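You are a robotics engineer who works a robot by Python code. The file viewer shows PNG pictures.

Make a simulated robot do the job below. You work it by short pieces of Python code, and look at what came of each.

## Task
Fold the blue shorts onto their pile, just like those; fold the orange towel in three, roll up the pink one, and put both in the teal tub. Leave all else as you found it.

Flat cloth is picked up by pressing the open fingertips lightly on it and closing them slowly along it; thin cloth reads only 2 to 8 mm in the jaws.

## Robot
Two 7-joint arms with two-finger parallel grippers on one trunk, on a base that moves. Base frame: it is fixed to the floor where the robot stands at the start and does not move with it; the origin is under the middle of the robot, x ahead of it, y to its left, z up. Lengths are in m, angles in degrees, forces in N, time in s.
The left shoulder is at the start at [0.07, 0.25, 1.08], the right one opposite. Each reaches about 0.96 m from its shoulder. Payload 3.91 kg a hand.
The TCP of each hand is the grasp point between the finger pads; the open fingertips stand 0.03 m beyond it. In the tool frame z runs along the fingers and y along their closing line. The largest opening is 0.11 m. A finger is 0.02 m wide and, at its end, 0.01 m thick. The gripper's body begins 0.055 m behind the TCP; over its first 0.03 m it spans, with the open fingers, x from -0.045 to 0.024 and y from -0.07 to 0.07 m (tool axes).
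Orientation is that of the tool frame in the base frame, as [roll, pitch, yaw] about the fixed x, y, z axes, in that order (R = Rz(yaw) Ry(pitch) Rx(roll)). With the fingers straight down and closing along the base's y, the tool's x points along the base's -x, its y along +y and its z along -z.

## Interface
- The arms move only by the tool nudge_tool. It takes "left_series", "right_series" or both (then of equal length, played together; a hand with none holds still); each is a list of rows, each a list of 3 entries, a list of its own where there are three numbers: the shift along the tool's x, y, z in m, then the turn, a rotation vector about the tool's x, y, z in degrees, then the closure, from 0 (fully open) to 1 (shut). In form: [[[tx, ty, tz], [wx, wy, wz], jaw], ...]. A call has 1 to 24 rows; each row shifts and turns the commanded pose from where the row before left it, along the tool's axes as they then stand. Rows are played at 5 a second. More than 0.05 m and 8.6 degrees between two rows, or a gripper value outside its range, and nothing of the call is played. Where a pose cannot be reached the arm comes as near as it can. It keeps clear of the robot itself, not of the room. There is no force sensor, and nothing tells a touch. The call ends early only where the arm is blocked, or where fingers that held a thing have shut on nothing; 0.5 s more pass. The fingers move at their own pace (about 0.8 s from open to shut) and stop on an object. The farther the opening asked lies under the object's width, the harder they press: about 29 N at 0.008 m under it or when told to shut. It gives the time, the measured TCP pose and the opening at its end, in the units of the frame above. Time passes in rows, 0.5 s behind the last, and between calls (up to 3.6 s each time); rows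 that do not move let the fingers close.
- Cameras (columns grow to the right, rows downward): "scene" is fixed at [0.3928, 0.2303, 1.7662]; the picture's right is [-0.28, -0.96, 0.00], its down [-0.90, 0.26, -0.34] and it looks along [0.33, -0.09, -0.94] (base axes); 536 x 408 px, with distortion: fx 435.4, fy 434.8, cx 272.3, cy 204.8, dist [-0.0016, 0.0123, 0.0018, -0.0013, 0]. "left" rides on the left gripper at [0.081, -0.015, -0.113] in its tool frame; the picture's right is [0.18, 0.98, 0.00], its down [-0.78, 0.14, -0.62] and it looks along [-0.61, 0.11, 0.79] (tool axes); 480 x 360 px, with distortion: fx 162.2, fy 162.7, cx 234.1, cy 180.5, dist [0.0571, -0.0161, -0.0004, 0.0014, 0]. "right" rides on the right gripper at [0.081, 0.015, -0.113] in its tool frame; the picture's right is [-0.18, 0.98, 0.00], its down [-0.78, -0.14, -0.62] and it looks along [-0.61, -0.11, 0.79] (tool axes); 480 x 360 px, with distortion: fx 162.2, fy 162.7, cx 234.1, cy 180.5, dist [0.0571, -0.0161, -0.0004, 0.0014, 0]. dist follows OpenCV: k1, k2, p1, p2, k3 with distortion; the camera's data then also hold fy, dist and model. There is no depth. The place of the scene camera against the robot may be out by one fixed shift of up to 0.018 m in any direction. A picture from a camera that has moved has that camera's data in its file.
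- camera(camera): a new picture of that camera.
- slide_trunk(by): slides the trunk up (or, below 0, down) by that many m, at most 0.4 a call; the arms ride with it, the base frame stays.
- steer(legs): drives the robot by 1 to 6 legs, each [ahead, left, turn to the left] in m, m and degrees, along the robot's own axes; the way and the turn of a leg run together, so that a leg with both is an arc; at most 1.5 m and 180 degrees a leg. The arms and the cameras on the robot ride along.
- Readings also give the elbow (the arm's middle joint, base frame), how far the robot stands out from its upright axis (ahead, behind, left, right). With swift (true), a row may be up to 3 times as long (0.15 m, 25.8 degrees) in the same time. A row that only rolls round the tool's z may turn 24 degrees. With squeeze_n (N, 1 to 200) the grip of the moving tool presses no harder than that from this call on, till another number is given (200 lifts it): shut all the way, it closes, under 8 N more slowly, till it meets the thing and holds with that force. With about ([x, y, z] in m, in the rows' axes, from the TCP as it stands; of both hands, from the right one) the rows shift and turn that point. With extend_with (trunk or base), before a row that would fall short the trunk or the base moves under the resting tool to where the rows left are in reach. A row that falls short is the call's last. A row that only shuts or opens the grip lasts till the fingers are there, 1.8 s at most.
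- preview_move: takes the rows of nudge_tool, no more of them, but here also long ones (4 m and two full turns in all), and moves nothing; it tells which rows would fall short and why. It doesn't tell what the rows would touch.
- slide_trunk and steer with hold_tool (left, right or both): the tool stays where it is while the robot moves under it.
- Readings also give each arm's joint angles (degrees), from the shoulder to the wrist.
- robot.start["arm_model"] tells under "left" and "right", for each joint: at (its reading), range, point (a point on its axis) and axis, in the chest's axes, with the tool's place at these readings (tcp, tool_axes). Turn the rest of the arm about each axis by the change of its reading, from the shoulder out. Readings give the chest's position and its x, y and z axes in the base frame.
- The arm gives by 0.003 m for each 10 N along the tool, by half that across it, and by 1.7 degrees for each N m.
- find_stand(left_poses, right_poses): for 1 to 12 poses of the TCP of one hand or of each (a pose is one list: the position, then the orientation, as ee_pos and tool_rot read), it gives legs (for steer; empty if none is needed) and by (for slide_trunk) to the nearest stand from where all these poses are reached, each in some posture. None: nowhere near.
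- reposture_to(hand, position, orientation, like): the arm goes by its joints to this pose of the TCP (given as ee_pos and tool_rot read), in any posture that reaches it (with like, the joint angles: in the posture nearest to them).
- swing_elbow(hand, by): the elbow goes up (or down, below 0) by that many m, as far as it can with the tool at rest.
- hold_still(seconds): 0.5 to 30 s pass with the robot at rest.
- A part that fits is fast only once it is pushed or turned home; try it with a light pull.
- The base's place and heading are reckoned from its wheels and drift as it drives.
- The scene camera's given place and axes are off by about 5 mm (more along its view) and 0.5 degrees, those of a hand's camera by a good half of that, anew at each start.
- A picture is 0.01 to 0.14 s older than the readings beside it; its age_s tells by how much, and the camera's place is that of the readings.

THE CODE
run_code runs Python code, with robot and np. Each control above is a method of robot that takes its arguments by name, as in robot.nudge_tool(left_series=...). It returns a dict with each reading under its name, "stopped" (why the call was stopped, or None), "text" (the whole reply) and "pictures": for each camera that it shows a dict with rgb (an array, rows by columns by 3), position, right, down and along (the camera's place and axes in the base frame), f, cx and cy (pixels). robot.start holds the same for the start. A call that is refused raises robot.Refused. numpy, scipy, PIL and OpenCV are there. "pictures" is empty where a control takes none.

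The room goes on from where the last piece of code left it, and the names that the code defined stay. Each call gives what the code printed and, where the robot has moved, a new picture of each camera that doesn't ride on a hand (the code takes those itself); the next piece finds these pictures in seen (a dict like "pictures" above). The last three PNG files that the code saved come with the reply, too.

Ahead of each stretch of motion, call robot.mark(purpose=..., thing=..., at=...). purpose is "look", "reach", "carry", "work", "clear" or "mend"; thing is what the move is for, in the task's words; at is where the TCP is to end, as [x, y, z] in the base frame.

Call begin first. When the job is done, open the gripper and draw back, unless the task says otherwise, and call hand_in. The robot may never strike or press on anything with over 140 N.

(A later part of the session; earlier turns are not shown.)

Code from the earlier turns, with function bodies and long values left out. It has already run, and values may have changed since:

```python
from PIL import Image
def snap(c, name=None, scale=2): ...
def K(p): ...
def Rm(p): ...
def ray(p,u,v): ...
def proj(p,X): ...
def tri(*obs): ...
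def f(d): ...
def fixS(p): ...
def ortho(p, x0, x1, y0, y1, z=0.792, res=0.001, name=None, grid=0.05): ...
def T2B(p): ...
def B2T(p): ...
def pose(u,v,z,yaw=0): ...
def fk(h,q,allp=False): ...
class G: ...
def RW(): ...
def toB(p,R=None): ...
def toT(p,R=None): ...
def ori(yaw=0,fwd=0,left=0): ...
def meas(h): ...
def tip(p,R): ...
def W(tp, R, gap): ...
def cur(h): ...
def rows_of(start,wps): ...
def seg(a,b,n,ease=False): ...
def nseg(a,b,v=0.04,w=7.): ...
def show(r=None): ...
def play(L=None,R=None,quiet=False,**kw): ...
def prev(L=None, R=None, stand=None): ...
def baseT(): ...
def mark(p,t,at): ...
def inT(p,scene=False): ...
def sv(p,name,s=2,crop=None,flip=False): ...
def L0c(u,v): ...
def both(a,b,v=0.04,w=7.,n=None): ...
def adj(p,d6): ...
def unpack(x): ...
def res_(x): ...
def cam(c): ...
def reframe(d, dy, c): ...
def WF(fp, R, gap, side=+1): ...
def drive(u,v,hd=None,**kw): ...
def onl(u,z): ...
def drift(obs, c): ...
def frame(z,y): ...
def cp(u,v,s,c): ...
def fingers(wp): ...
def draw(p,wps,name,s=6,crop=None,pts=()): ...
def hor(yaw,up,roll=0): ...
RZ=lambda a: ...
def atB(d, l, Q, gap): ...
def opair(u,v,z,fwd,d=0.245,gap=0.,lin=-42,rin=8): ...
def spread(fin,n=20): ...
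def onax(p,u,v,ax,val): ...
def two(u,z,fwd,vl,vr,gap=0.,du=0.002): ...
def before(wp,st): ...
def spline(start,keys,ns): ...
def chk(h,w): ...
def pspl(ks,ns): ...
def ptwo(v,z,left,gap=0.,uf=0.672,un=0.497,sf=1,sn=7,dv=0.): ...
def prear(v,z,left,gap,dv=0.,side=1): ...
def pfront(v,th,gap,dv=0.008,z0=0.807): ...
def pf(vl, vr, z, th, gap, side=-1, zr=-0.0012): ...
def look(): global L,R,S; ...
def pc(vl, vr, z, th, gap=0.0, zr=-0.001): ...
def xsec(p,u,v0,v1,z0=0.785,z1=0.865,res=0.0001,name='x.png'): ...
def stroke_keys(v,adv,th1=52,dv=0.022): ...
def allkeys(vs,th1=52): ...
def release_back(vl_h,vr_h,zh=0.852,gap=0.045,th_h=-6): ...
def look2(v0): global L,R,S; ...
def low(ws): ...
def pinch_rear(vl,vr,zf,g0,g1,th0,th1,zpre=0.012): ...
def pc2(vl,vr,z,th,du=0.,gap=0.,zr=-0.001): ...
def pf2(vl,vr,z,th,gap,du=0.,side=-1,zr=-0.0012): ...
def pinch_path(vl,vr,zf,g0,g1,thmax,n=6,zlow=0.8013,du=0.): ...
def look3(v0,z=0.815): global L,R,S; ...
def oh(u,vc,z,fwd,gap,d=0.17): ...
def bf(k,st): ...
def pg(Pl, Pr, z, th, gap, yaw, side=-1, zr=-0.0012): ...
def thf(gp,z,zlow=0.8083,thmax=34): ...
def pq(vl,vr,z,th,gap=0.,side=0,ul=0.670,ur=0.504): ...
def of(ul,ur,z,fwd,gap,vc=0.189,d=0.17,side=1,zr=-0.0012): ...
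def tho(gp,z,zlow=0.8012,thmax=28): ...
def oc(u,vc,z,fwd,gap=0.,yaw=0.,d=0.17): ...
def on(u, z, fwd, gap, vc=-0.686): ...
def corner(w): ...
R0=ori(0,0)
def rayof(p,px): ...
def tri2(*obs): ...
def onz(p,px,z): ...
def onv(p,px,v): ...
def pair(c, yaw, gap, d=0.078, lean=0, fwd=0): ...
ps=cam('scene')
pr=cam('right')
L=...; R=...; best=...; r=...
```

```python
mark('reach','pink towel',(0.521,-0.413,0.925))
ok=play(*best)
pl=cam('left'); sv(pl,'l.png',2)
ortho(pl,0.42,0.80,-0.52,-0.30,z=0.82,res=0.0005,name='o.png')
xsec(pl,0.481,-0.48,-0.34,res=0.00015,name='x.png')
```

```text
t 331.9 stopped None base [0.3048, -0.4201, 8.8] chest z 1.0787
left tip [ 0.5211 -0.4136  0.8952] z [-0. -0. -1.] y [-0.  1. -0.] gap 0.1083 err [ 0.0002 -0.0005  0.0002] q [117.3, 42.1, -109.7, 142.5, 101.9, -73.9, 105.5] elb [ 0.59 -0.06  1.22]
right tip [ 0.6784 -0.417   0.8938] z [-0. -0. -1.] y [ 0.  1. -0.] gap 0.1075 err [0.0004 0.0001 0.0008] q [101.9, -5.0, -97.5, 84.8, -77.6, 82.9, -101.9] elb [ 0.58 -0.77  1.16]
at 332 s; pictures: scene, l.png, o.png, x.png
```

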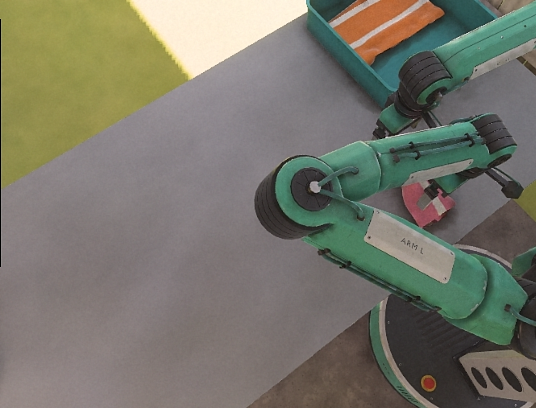

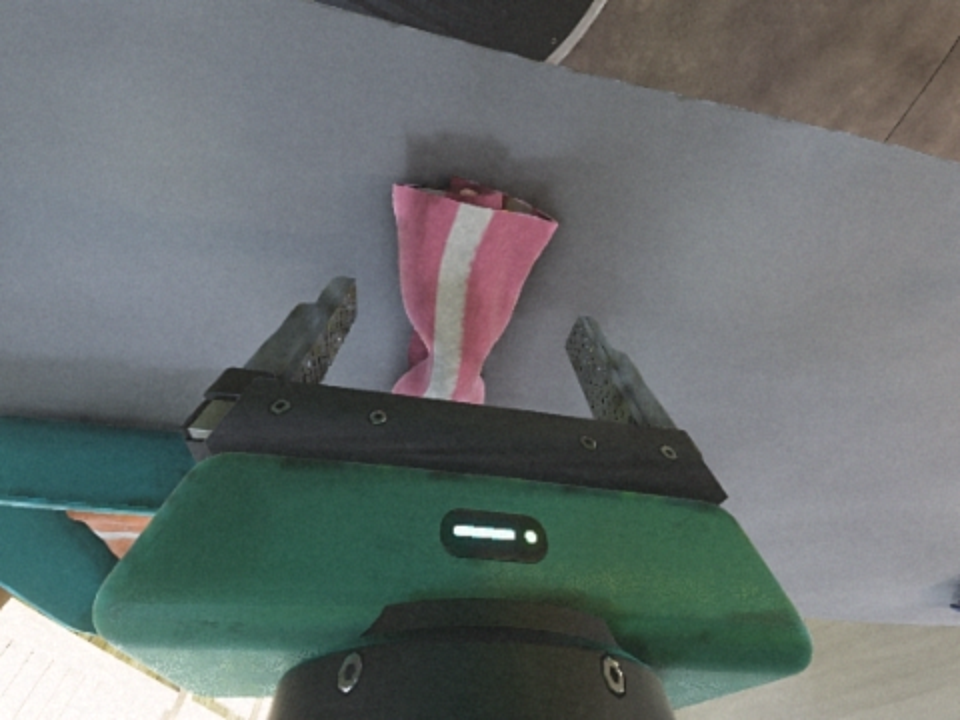

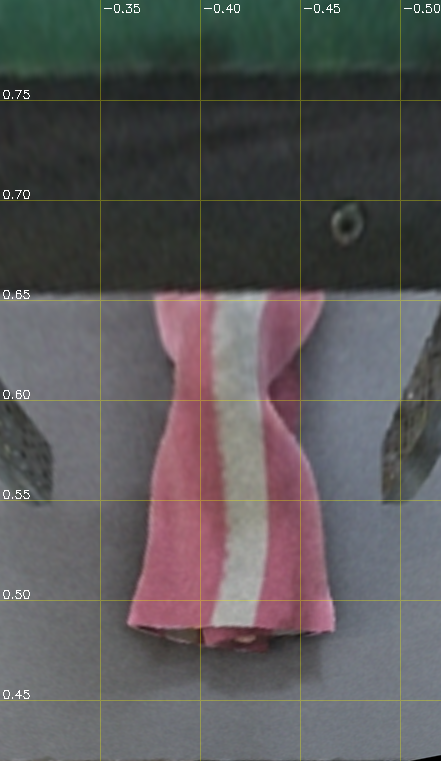

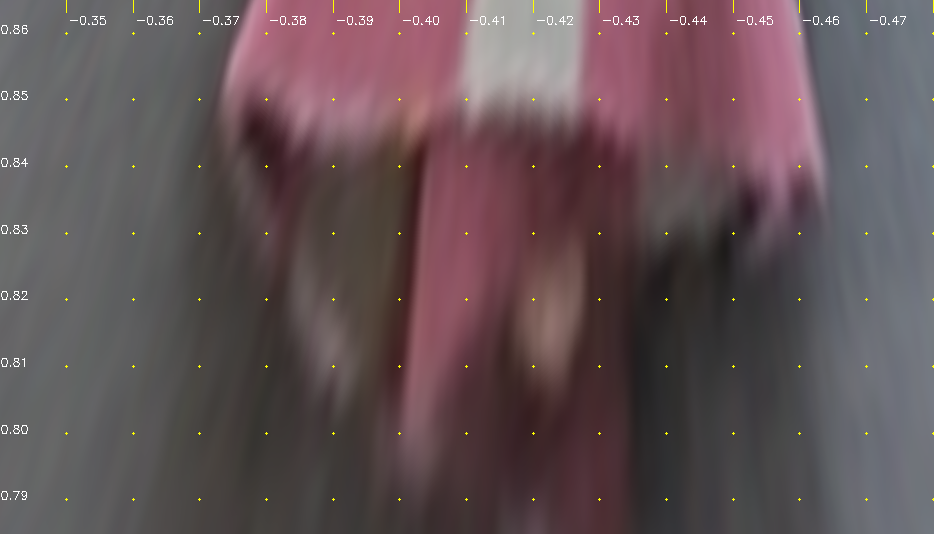

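```python
aL,aR=W((0.522,-0.416,0.8035),R0,0.11),W((0.678,-0.4195,0.8035),R0,0.11)
bL,bR=W((0.522,-0.416,0.807),R0,0.025),W((0.678,-0.417,0.807),R0,0.025)
cL,cR=W((0.530,-0.423,0.875),R0,0.025),W((0.698,-0.425,0.875),R0,0.025)
L1=seg(cur('left'),aL,5,True)+seg(aL,bL,6)+[bL];R1=seg(cur('right'),aR,5,True)+seg(aR,bR,6)+[bR]
L2=seg(bL,cL,5,True);R2=seg(bR,cR,5,True)
r=prev(L1+L2,R1+R2)
if 'every row' in r['text']:
    mark('reach','pink towel',bL[0])
    ok=play(L1,R1)
    pl=cam('left'); sv(pl,'l.png',2)
    pr=cam('right'); sv(pr,'r.png',2)
```

```text
every row is in reach
t 337.4 stopped None base [0.3048, -0.4201, 8.8] chest z 1.0797
left tip [ 0.5223 -0.4163  0.8073] z [-0.   -0.01 -1.  ] y [ 0.    1.   -0.01] gap 0.0266 err [ 0.0003 -0.0001  0.0003] q [106.7, 38.9, -118.3, 141.8, 83.9, -68.8, 111.1] elb [ 0.62 -0.09  1.16]
right tip [ 0.6782 -0.4175  0.8078] z [-0.01  0.   -1.  ] y [ 0.  1. -0.] gap 0.027 err [ 0.0003 -0.0005  0.0008] q [95.0, -5.8, -103.0, 84.4, -83.4, 77.1, -101.3] elb [ 0.59 -0.77  1.11]
at 337 s; pictures: scene, l.png, r.png
```

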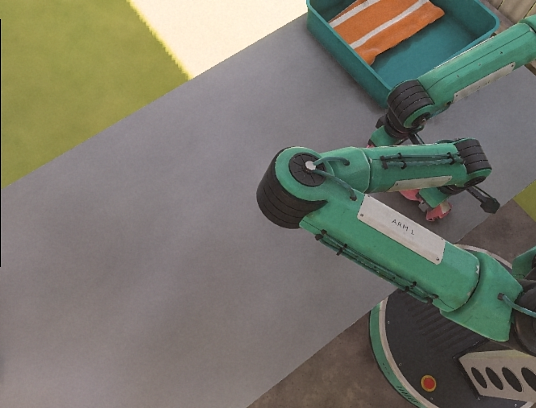

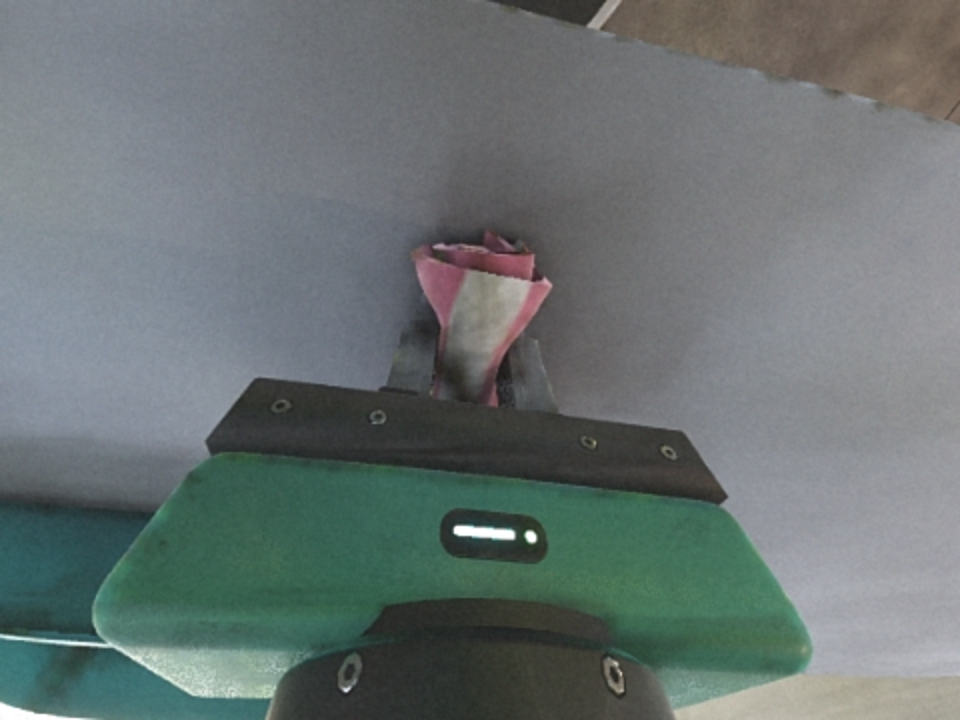

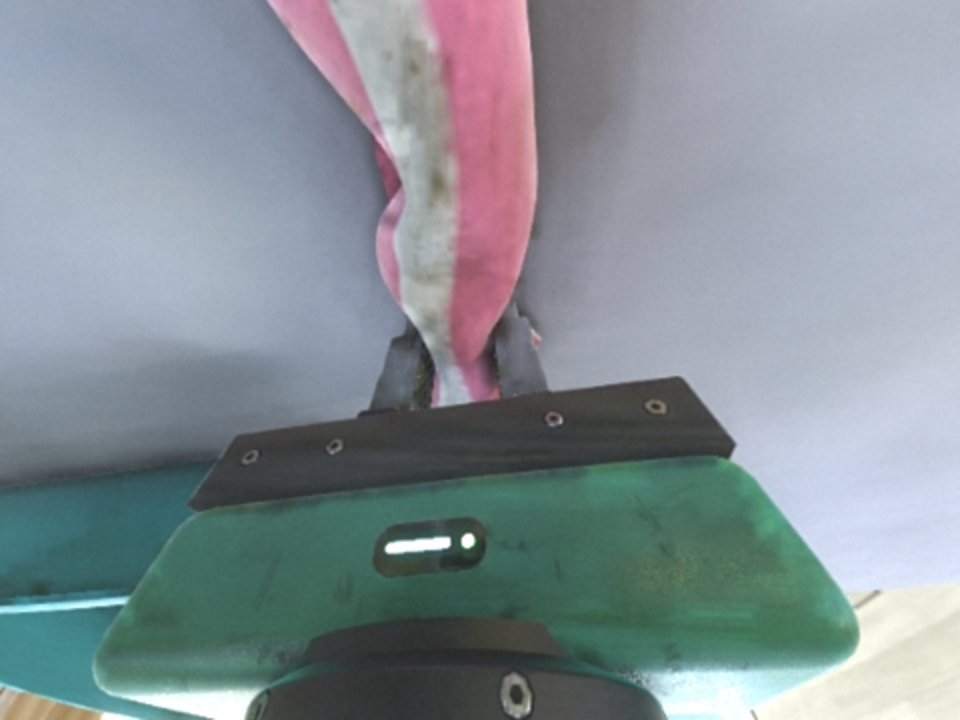

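```python
G=0.025
ks=[pair((0.608,-0.422,0.875),-1,G,d=0.082),pair((0.635,-0.45,0.945),-12,G,d=0.084),pair((0.705,-0.535,0.978),-42,G,d=0.084),pair((0.785,-0.635,0.975),-74,G,d=0.084),pair((0.820,-0.684,0.93),-90,G,d=0.084)]
LL,RR=pspl(ks,[4,3,5,5,4])
print(chk('left',LL),chk('right',RR))
r=prev(LL,RR)
for w,x in zip(LL,RR): print(tip(*w[:2]).round(3),tip(*x[:2]).round(3),np.linalg.norm(w[0]-x[0]).round(4))
```

```text
(np.float64(0.031), np.float64(6.4)) (np.float64(0.033), np.float64(6.4))
every row is in reach
[ 0.523 -0.417  0.821] [ 0.68  -0.418  0.821] 0.1575
[ 0.523 -0.418  0.837] [ 0.683 -0.419  0.837] 0.1593
[ 0.524 -0.419  0.855] [ 0.686 -0.421  0.855] 0.1615
[ 0.526 -0.421  0.875] [ 0.69  -0.423  0.875] 0.164
[ 0.531 -0.423  0.9  ] [ 0.697 -0.432  0.9  ] 0.166
[ 0.541 -0.427  0.926] [ 0.707 -0.449  0.926] 0.1671
[ 0.553 -0.433  0.945] [ 0.717 -0.467  0.945] 0.168
[ 0.566 -0.439  0.955] [ 0.727 -0.488  0.955] 0.168
[ 0.583 -0.447  0.964] [ 0.737 -0.512  0.964] 0.1675
[ 0.602 -0.457  0.972] [ 0.748 -0.538  0.972] 0.1672
[ 0.622 -0.468  0.976] [ 0.758 -0.565  0.976] 0.1675
[ 0.643 -0.479  0.978] [ 0.767 -0.591  0.978] 0.168
[ 0.665 -0.492  0.978] [ 0.777 -0.617  0.978] 0.1678
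[ 0.691 -0.507  0.978] [ 0.786 -0.645  0.978] 0.1673
[ 0.717 -0.524  0.977] [ 0.795 -0.672  0.977] 0.1672
[ 0.741 -0.54   0.976] [ 0.803 -0.696  0.976] 0.1676
[ 0.762 -0.554  0.975] [ 0.808 -0.716  0.975] 0.168
[ 0.78  -0.568  0.968] [ 0.812 -0.732  0.968] 0.1678
[ 0.797 -0.581  0.954] [ 0.816 -0.748  0.954] 0.1675
[ 0.811 -0.593  0.939] [ 0.818 -0.76   0.939] 0.1675
[ 0.82 -0.6   0.93] [ 0.82  -0.768  0.93 ] 0.168
at 337 s; pictures: scene
```

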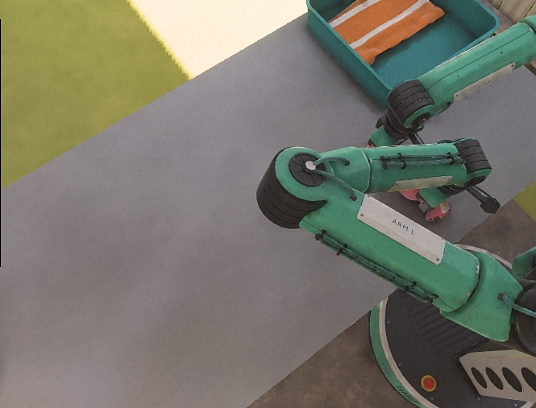

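```python
mark('carry','pink towel',(0.85,-0.60,0.845))
ok=play(LL[:6],RR[:6])
pl=cam('left'); sv(pl,'l.png',2)
pr=cam('right'); sv(pr,'r.png',2)
ps=cam('scene'); sv(ps,'s.png',5,(340,90,500,250))
```

```text
t 339.4 stopped None base [0.3047, -0.4201, 8.8] chest z 1.0793
left tip [ 0.5414 -0.4283  0.9268] z [-0.01  0.   -1.  ] y [ 0.14  0.99 -0.  ] gap 0.0262 err [ 0.0004 -0.0009  0.0003] q [118.7, 40.9, -105.9, 137.4, 107.5, -77.0, 93.5] elb [ 0.59 -0.07  1.23]
right tip [ 0.707  -0.4497  0.9276] z [-0.  0. -1.] y [0.15 0.99 0.  ] gap 0.0266 err [ 0.0003 -0.0011  0.0011] q [104.0, -1.4, -96.2, 82.5, -75.1, 85.4, -99.1] elb [ 0.57 -0.8   1.17]
at 339 s; pictures: scene, l.png, r.png, s.png
```

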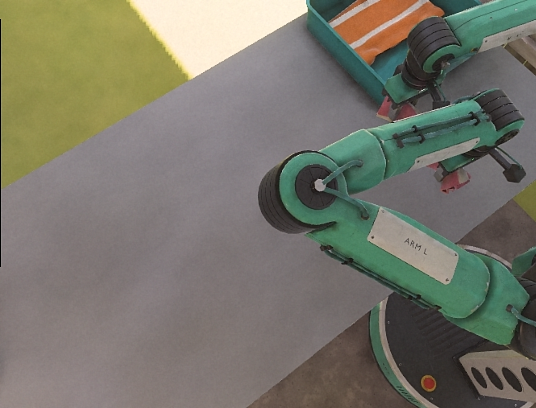

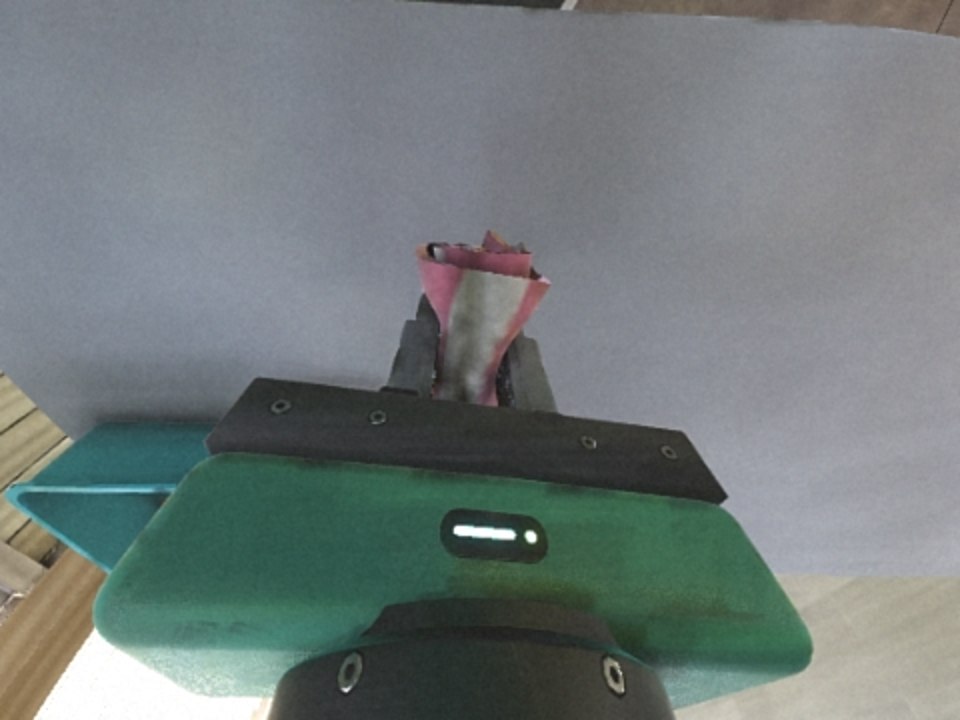

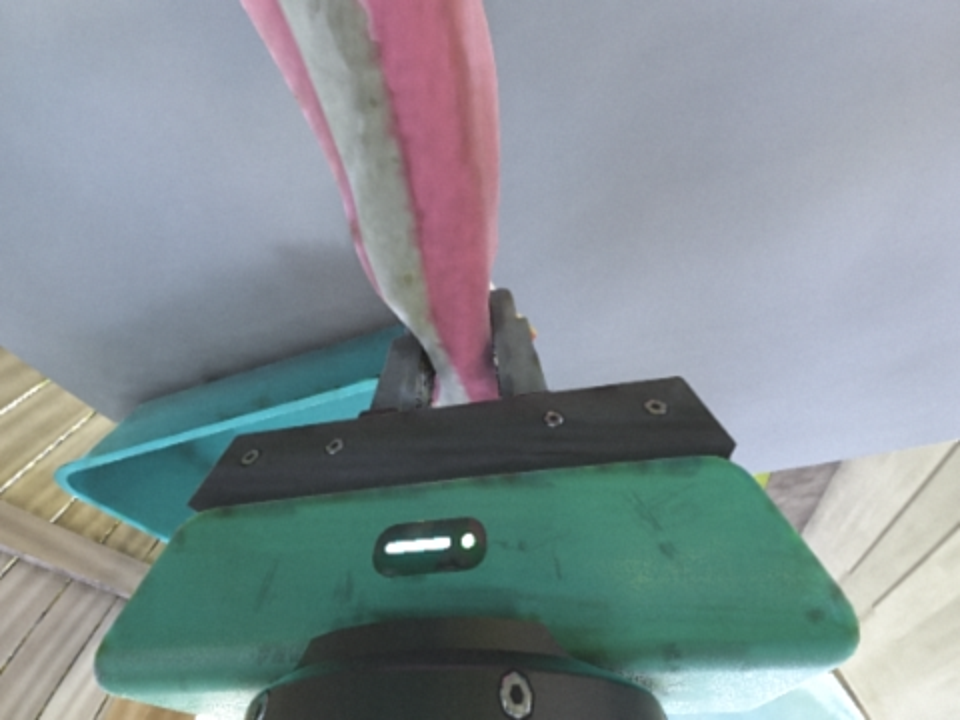

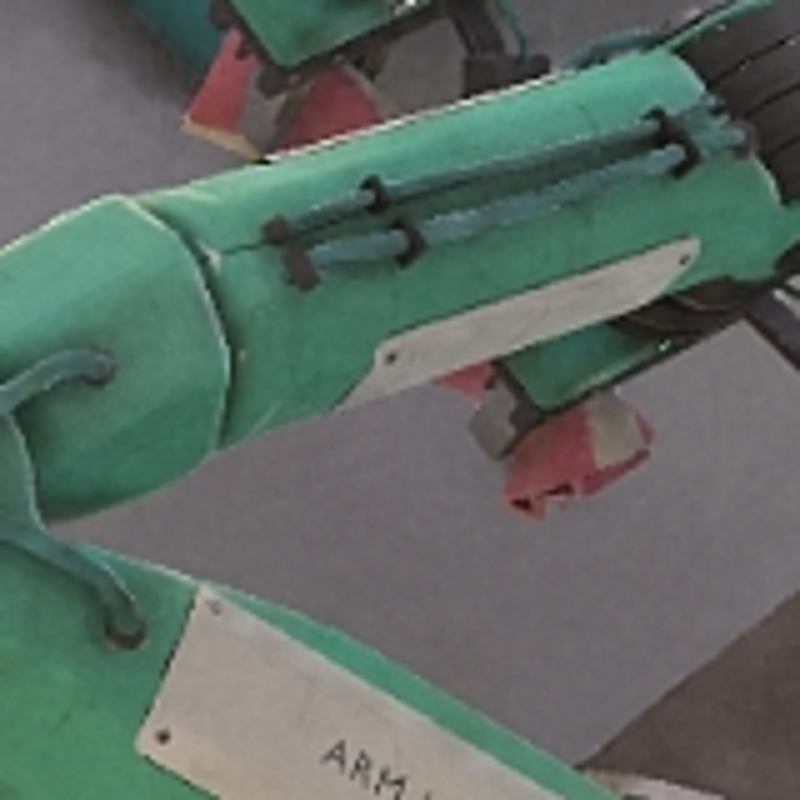

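```python
ok=play(LL[6:],RR[6:])
pl=cam('left'); sv(pl,'l.png',2)
pr=cam('right'); sv(pr,'r.png',2)
ortho(pl,0.72,1.0,-0.90,-0.47,z=0.81,res=0.0005,name='o.png');
```

```text
t: 343.2
left_ee_pos: [0.965, -0.303, 0.9599]
left_tool_rot: [-180.0, 0.0, 108.9]
left_finger_gap: 0.0255
left_joint angles: [102.3, 13.5, -98.4, 73.8, 102.8, -88.0, -20.6]
left_elbow: [0.7081, -0.031, 1.161]
right_ee_pos: [1.0194, -0.4625, 0.9592]
right_tool_rot: [-180.0, 0.1, 108.9]
right_finger_gap: 0.0239
right_joint angles: [105.9, 25.9, -105.4, 75.7, -74.4, 85.6, -52.8]
right_elbow: [0.791, -0.7581, 1.1749]
left joints allow a turn about the tool's z of: [150.0, -200.0]
right joints allow a turn about the tool's z of: [240.0, -120.0]
trunk travel left (down, up): [-0.515, 0.425]
robot x, y, heading: [0.3047, -0.4201, 8.8]
stands out: [0.75, 0.29, 0.4, 0.49]
chest position: [0.3137, -0.4203, 1.0793]
chest axes: [[0.9882, 0.153, -0.0051], [-0.153, 0.9882, 0.0005], [0.0051, 0.0003, 1.0]]
stopped in row 15 (right hand): the held thing left the tool; the commanded pose is now the measured one
t 343.2 stopped stopped in row 15 (right hand): the held thing left the tool; the commanded pose is now the measured one base [0.3047, -0.4201, 8.8] chest z 1.0793
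left tip [ 0.8205 -0.6013  0.9299] z [-0.  0. -1.] y [ 1. -0. -0.] gap 0.0255 err None q [102.3, 13.5, -98.4, 73.8, 102.8, -88.0, -20.6] elb [ 0.67 -0.26  1.16]
right tip [ 0.8202 -0.7699  0.9292] z [-0. -0. -1.] y [ 1. -0. -0.] gap 0.0239 err None q [105.9, 25.9, -105.4, 75.7, -74.4, 85.6, -52.8] elb [ 0.51 -0.98  1.17]
at 344 s; pictures: scene, l.png, r.png, o.png
```

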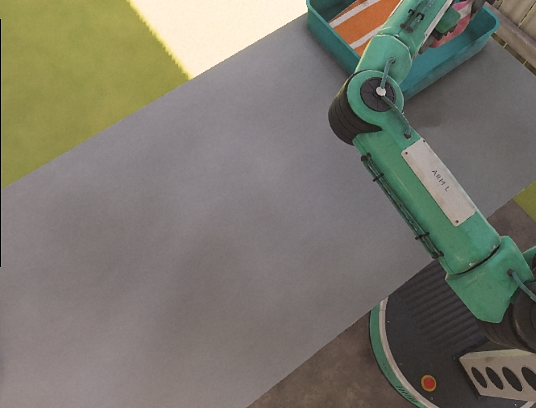

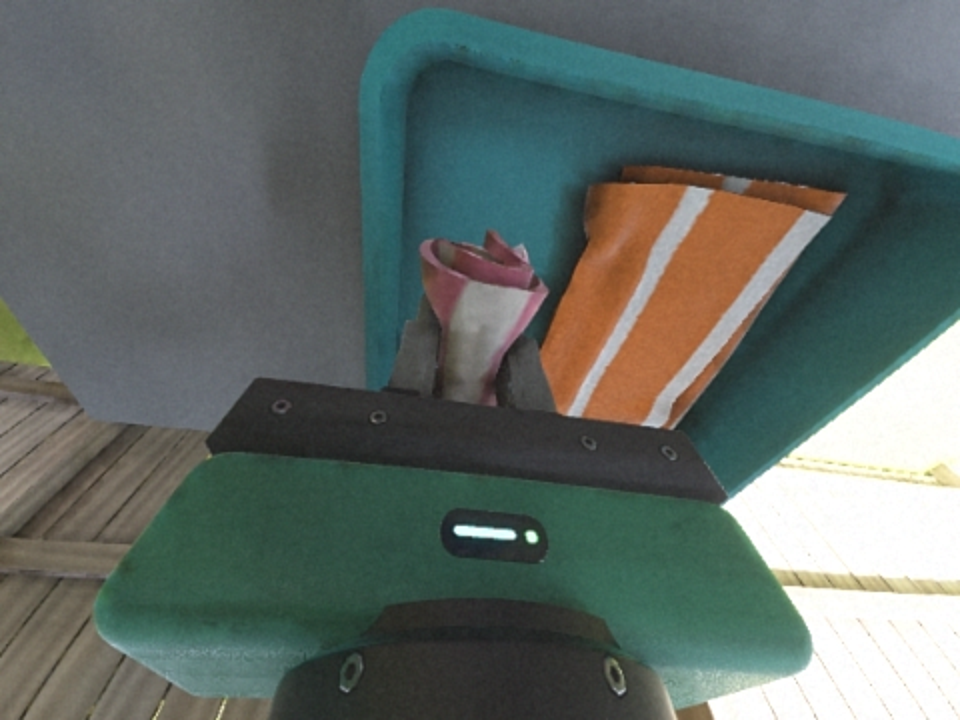

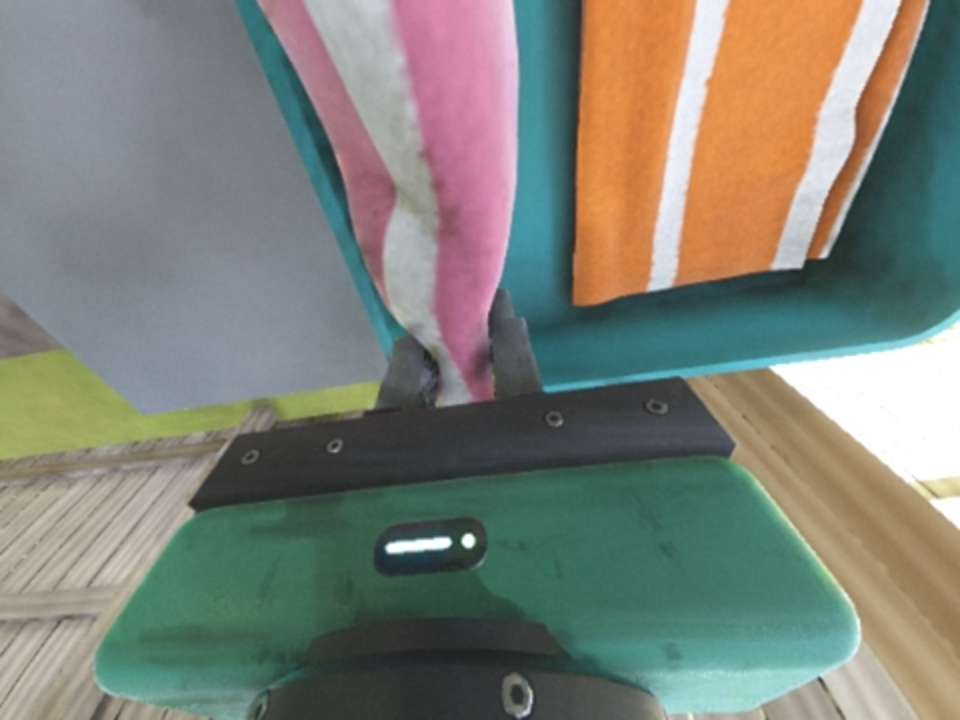

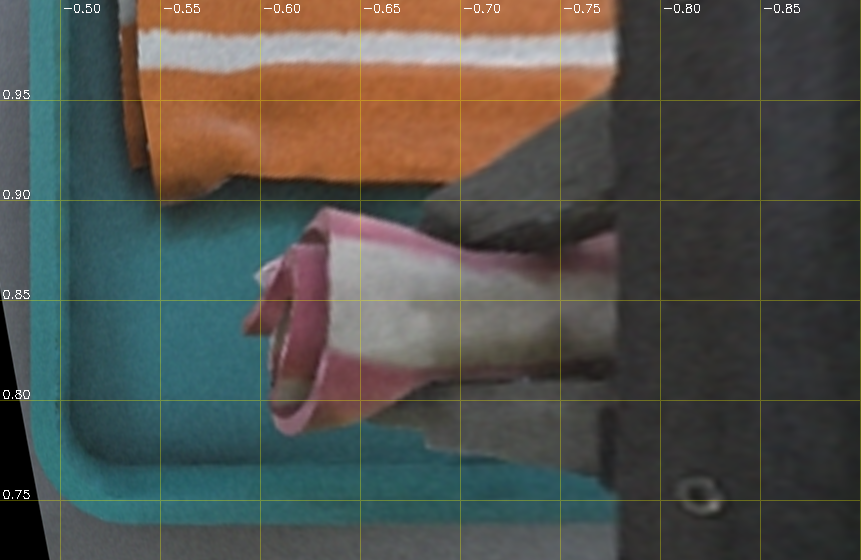

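```python
ks=[pair((0.822,-0.686,0.868),-90,G,d=0.084),pair((0.848,-0.686,0.816),-90,G,d=0.084)]
L,R=pspl(ks,[3,5])
print(chk('left',L),chk('right',R),low(L))
r=prev(L,R)
if 'every row' in r['text']:
    mark('carry','pink towel',ks[-1][0][0])
    ok=play(L,R)
    pl=cam('left'); sv(pl,'l.png',2)
    pr=cam('right'); sv(pr,'r.png',2)
```

```text
(np.float64(0.023), np.float64(0.0)) (np.float64(0.023), np.float64(0.0)) [0.9106, 0.8872, 0.868, 0.8542, 0.8415, 0.8305, 0.8218, 0.816]
every row is in reach
t 346.9 stopped None base [0.3047, -0.4201, 8.8] chest z 1.0785
left tip [ 0.8488 -0.6008  0.8167] z [ 0.  0. -1.] y [ 1. -0. -0.] gap 0.0255 err [0.0008 0.0012 0.0007] q [93.3, 11.5, -102.0, 67.8, 97.0, -80.7, -24.5] elb [ 0.67 -0.28  1.1 ]
right tip [ 0.8485 -0.7689  0.8165] z [-0. -0. -1.] y [ 1. -0. -0.] gap 0.0239 err [0.0005 0.0012 0.0005] q [96.1, 22.2, -107.4, 68.6, -79.3, 78.1, -55.7] elb [ 0.53 -0.96  1.11]
at 347 s; pictures: scene, l.png, r.png
```

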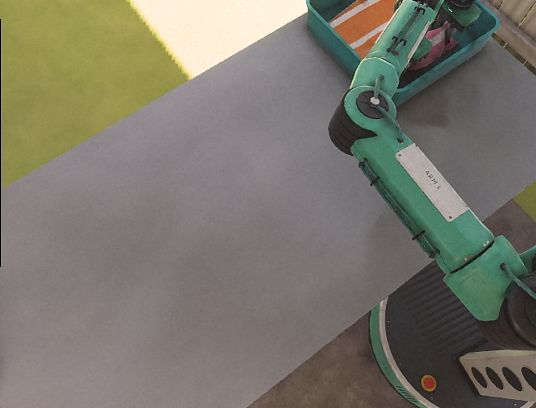

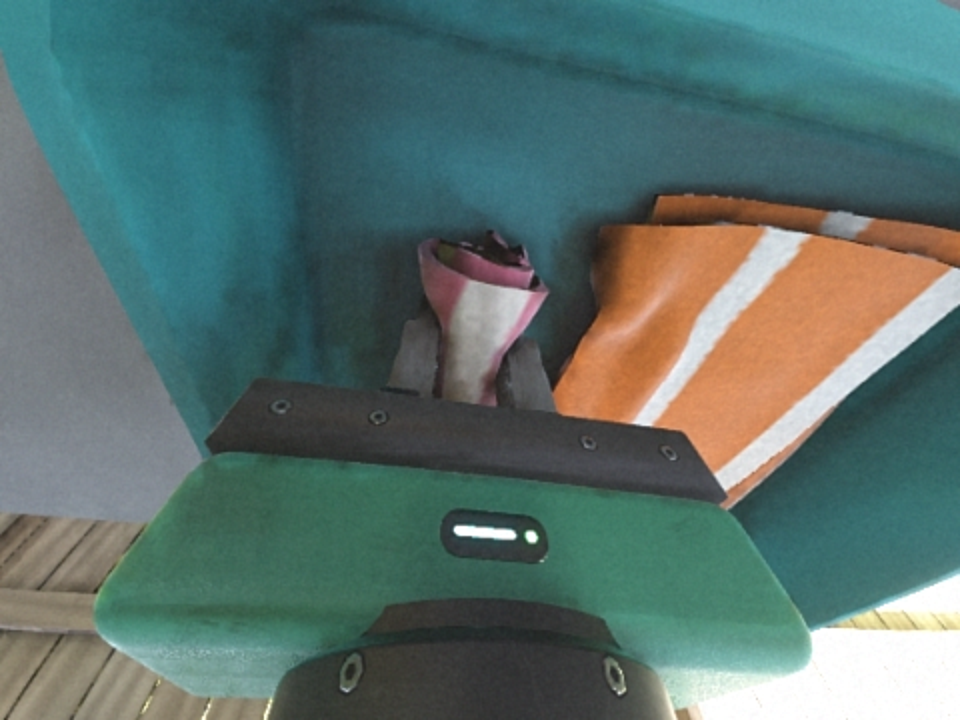

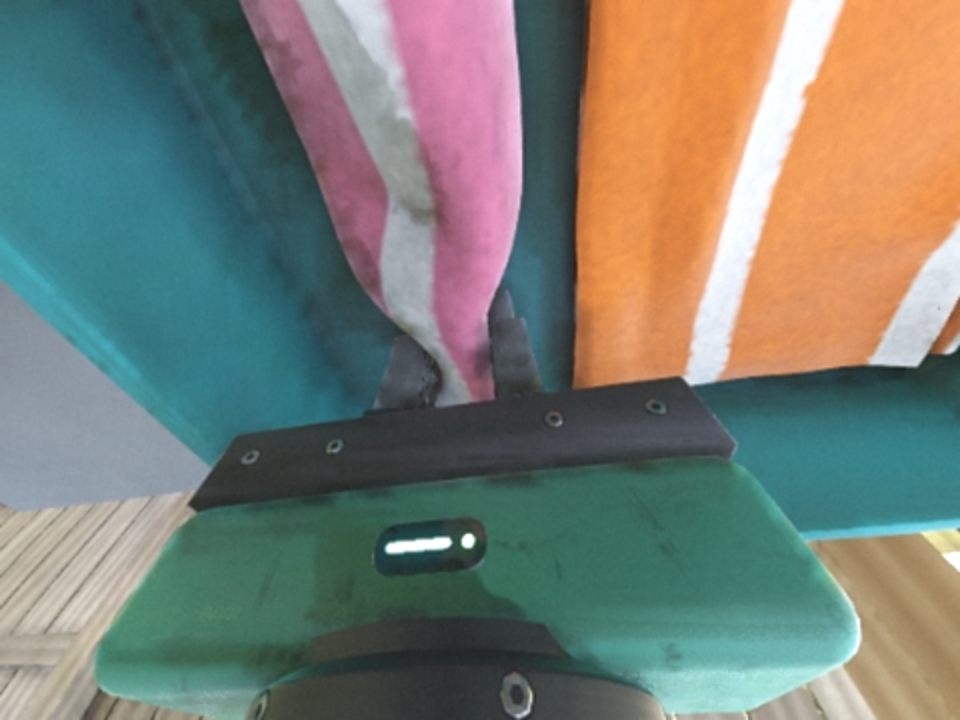

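```python
k=pair((0.848,-0.686,0.814),-90,0.08,d=0.084)
L,R=seg(cur('left'),k[0],5),seg(cur('right'),k[1],5)
mark('clear','pink towel',(0.848,-0.602,0.97))
ok=play(L,R)
pl=cam('left'); sv(pl,'l.png',2)
pr=cam('right'); sv(pr,'r.png',2)
```

```text
t 349.8 stopped None base [0.3048, -0.4201, 8.8] chest z 1.0785
left tip [ 0.8482 -0.601   0.814 ] z [-0.  0. -1.] y [ 1. -0. -0.] gap 0.0798 err [0.0002 0.001  0.    ] q [93.0, 11.5, -102.0, 67.8, 96.9, -80.6, -24.5] elb [ 0.67 -0.28  1.1 ]
right tip [ 0.8481 -0.7694  0.8145] z [ 0.   -0.01 -1.  ] y [1. 0. 0.] gap 0.0802 err [0.0001 0.0008 0.0005] q [96.0, 22.2, -107.5, 68.8, -79.6, 77.9, -55.6] elb [ 0.53 -0.96  1.11]
at 350 s; pictures: scene, l.png, r.png
```

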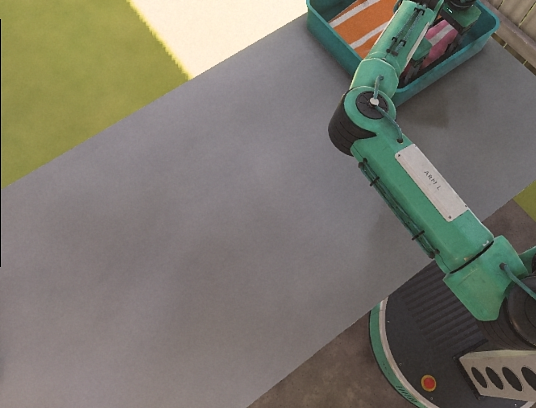

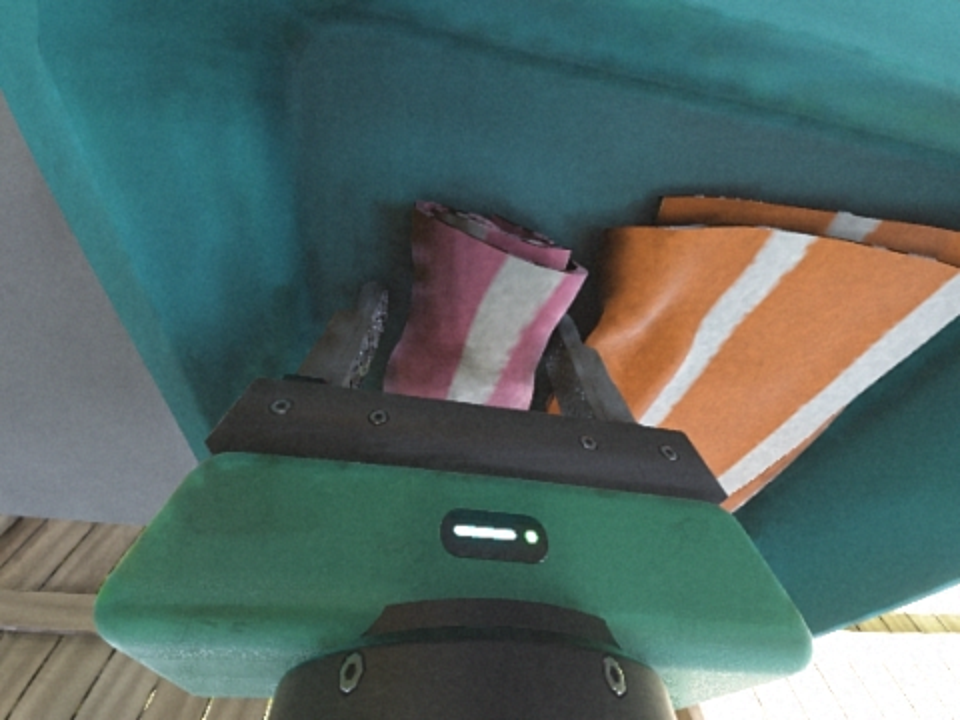

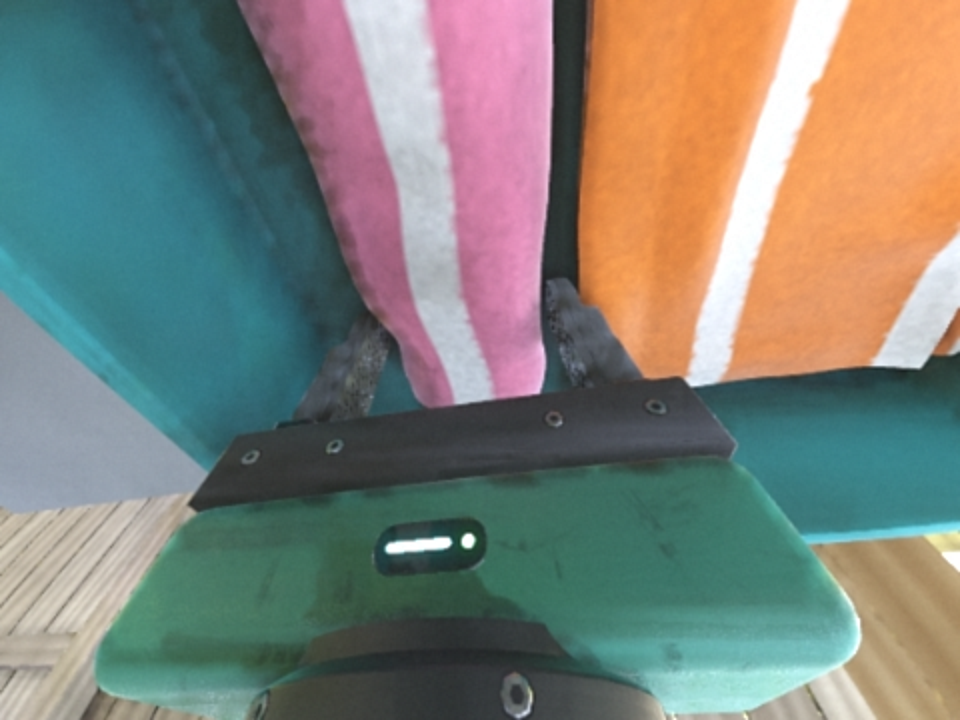

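```python
ks=[pair((0.847,-0.686,0.86),-90,0.084,d=0.084),pair((0.835,-0.684,0.955),-90,0.095,d=0.086)]
L,R=pspl(ks,[3,4])
print(chk('left',L))
ok=play(L,R)
pl=cam('left'); sv(pl,'l.png',2)
pr=cam('right'); sv(pr,'r.png',2)
a=ortho(pl,0.74,1.14,-0.72,-0.48,z=0.825,res=0.0005);b=ortho(pr,0.74,1.14,-0.90,-0.66,z=0.825,res=0.0005)
Image.fromarray(np.hstack([a,b])).save('o.png')
```

```text
(np.float64(0.029), np.float64(0.0))
t 351.7 stopped None base [0.3047, -0.4201, 8.8] chest z 1.0797
left tip [ 0.8356 -0.5963  0.9556] z [-0. -0. -1.] y [ 1.  0. -0.] gap 0.0946 err [0.0007 0.0017 0.0006] q [103.6, 12.9, -97.3, 69.9, 103.8, -90.5, -23.6] elb [ 0.66 -0.26  1.17]
right tip [ 0.835  -0.7683  0.9554] z [ 0. -0. -1.] y [ 1. -0.  0.] gap 0.095 err [-0.      0.0017  0.0004] q [106.6, 23.9, -103.7, 70.9, -73.8, 88.4, -55.1] elb [ 0.51 -0.96  1.18]
at 352 s; pictures: scene, l.png, r.png, o.png
```

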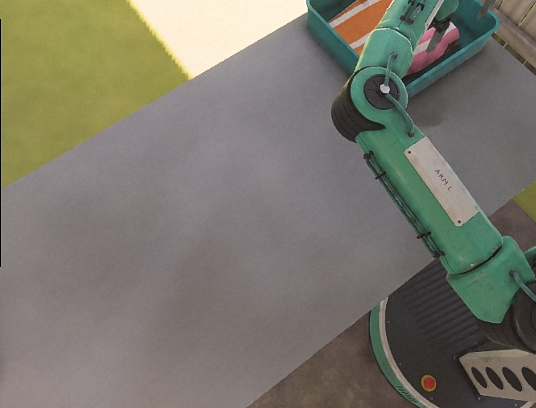

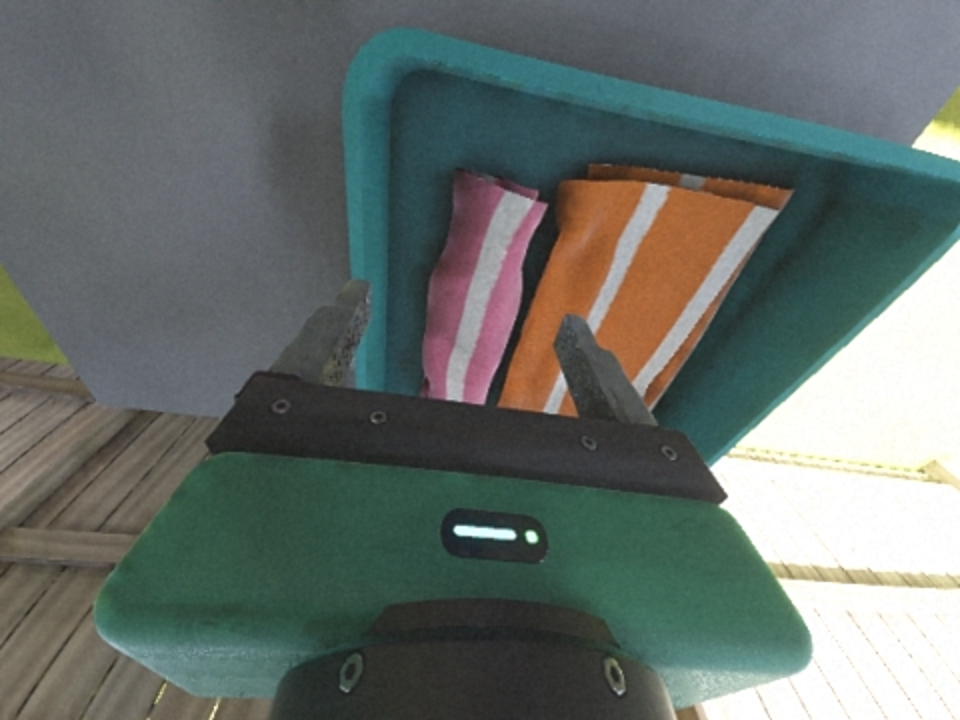

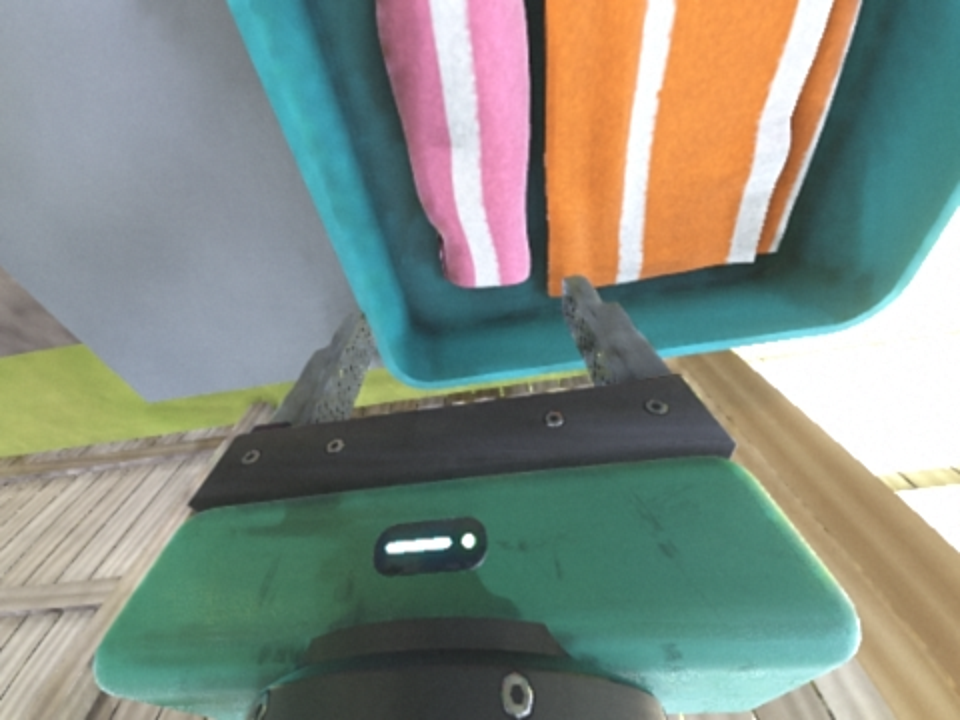

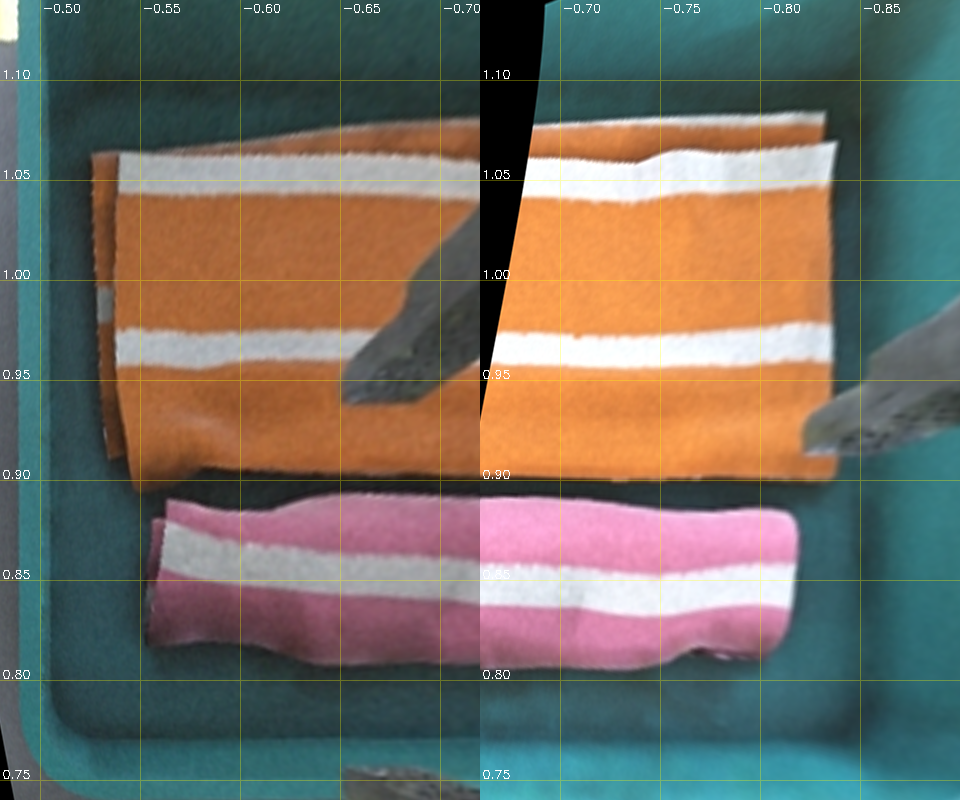

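```python
Lw=spline(cur('left'),[W((0.81,-0.465,0.975),ori(-88,4),0.102),W((0.70,-0.16,1.0),ori(-70,15),0.11)],[4,9])
Rw=spline(cur('right'),[W((0.775,-0.775,0.975),ori(-88,3),0.102),W((0.62,-0.81,1.0),ori(-75,8),0.11)],[4,9])
print(chk('left',Lw),chk('right',Rw))
r=prev(Lw,Rw)
if 'every row' in r['text']:
    mark('clear','pink towel',Lw[-1][0])
    ok=play(Lw[:4],Rw[:4])
    pl=cam('left'); sv(pl,'l.png',2); 
    c=proj(pl,[[0.85,-0.556,0.825]])[0].astype(int);print(c)
    sv(pl,'l2.png',10,(c[0]-45,c[1]-30,c[0]+55,c[1]+40),flip=True)
```

```text
(np.float64(0.044), np.float64(2.3)) (np.float64(0.022), np.float64(1.5))
every row is in reach
t 353.3 stopped None base [0.3048, -0.4201, 8.8] chest z 1.0795
left tip [ 0.8099 -0.4632  0.9754] z [ 0.07 -0.   -1.  ] y [1.   0.04 0.07] gap 0.1018 err [-0.0001  0.0019  0.0004] q [108.0, 33.0, -98.1, 92.1, 101.2, -89.5, -19.6] elb [ 0.63 -0.12  1.18]
right tip [ 0.7744 -0.7731  0.9757] z [ 0.05 -0.   -1.  ] y [1.   0.03 0.05] gap 0.1003 err [-0.0005  0.002   0.0007] q [111.2, 32.1, -103.9, 87.4, -74.4, 86.5, -48.9] elb [ 0.47 -1.01  1.2 ]
[238 161]
at 353 s; pictures: scene, l.png, l2.png
```

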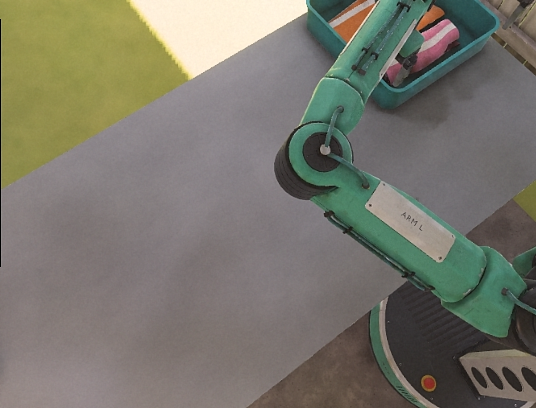

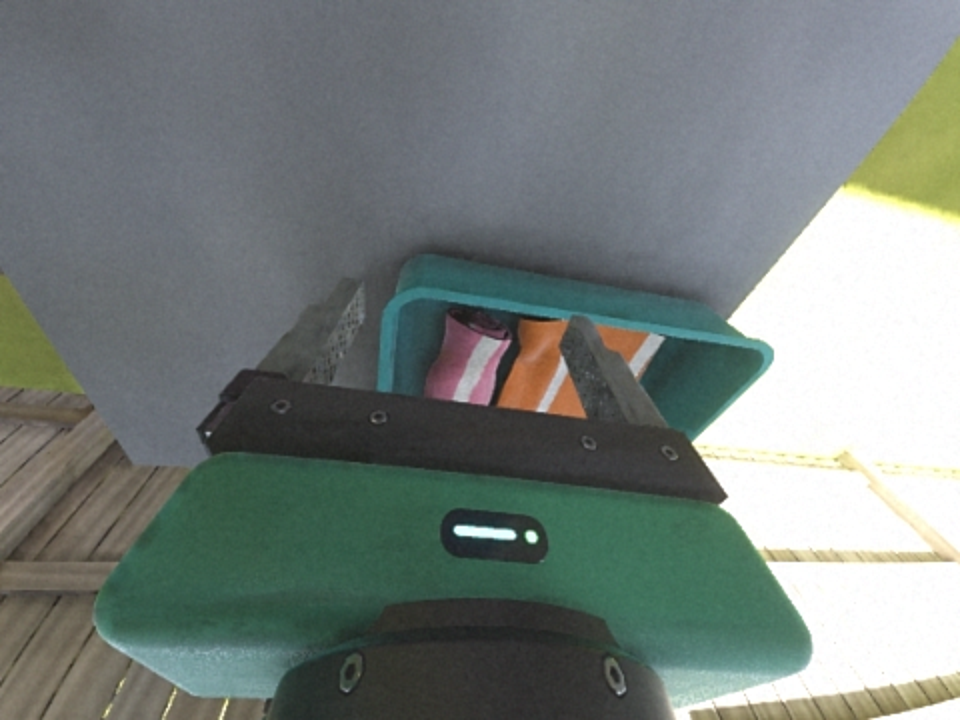

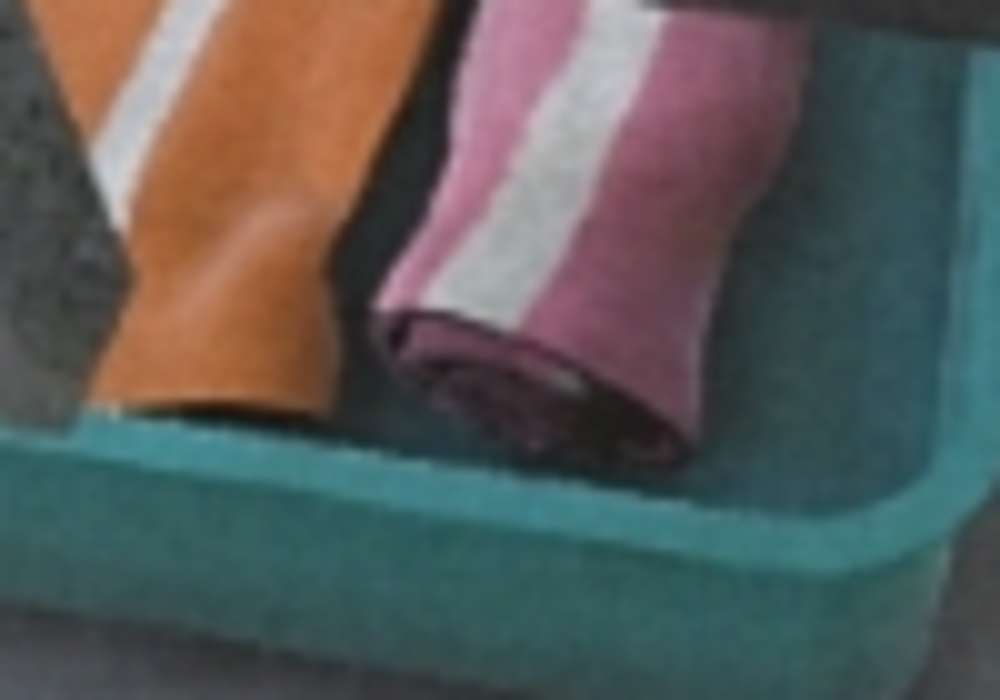

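```python
ok=play(Lw[4:],Rw[4:])
ps=cam('scene')
s0=robot.start['pictures']['scene']['rgb']
Image.fromarray(np.hstack([s0,ps['rgb']])).resize((2144*3//4,816*3//4),Image.BICUBIC).save('cmp.png')
Image.fromarray(np.hstack([s0[0:130,290:520],ps['rgb'][0:130,290:520]])).resize((460*4,130*4),Image.BICUBIC).save('cmp2.png')
pl=cam('left');pr=cam('right')
Image.fromarray(np.hstack([pl['rgb'],pr['rgb']])).resize((1920*3//4,720*3//4),Image.BICUBIC).save('hands.png')
```

```text
t 356.7 stopped None base [0.3047, -0.4201, 8.8] chest z 1.0794
left tip [ 0.6998 -0.159   0.9994] z [ 0.26 -0.   -0.97] y [0.91 0.35 0.24] gap 0.1079 err [-0.0002  0.0011 -0.0006] q [116.7, 82.5, -95.6, 123.0, 92.7, -96.0, -19.6] elb [0.41 0.11 1.11]
right tip [ 0.6197 -0.8086  1.    ] z [ 0.14 -0.   -0.99] y [0.96 0.26 0.13] gap 0.1098 err [-0.0003  0.0015 -0.    ] q [118.5, 52.7, -101.3, 119.0, -76.3, 87.4, -49.9] elb [ 0.36 -1.1   1.2 ]
at 357 s; pictures: scene, cmp.png, cmp2.png, hands.png
```

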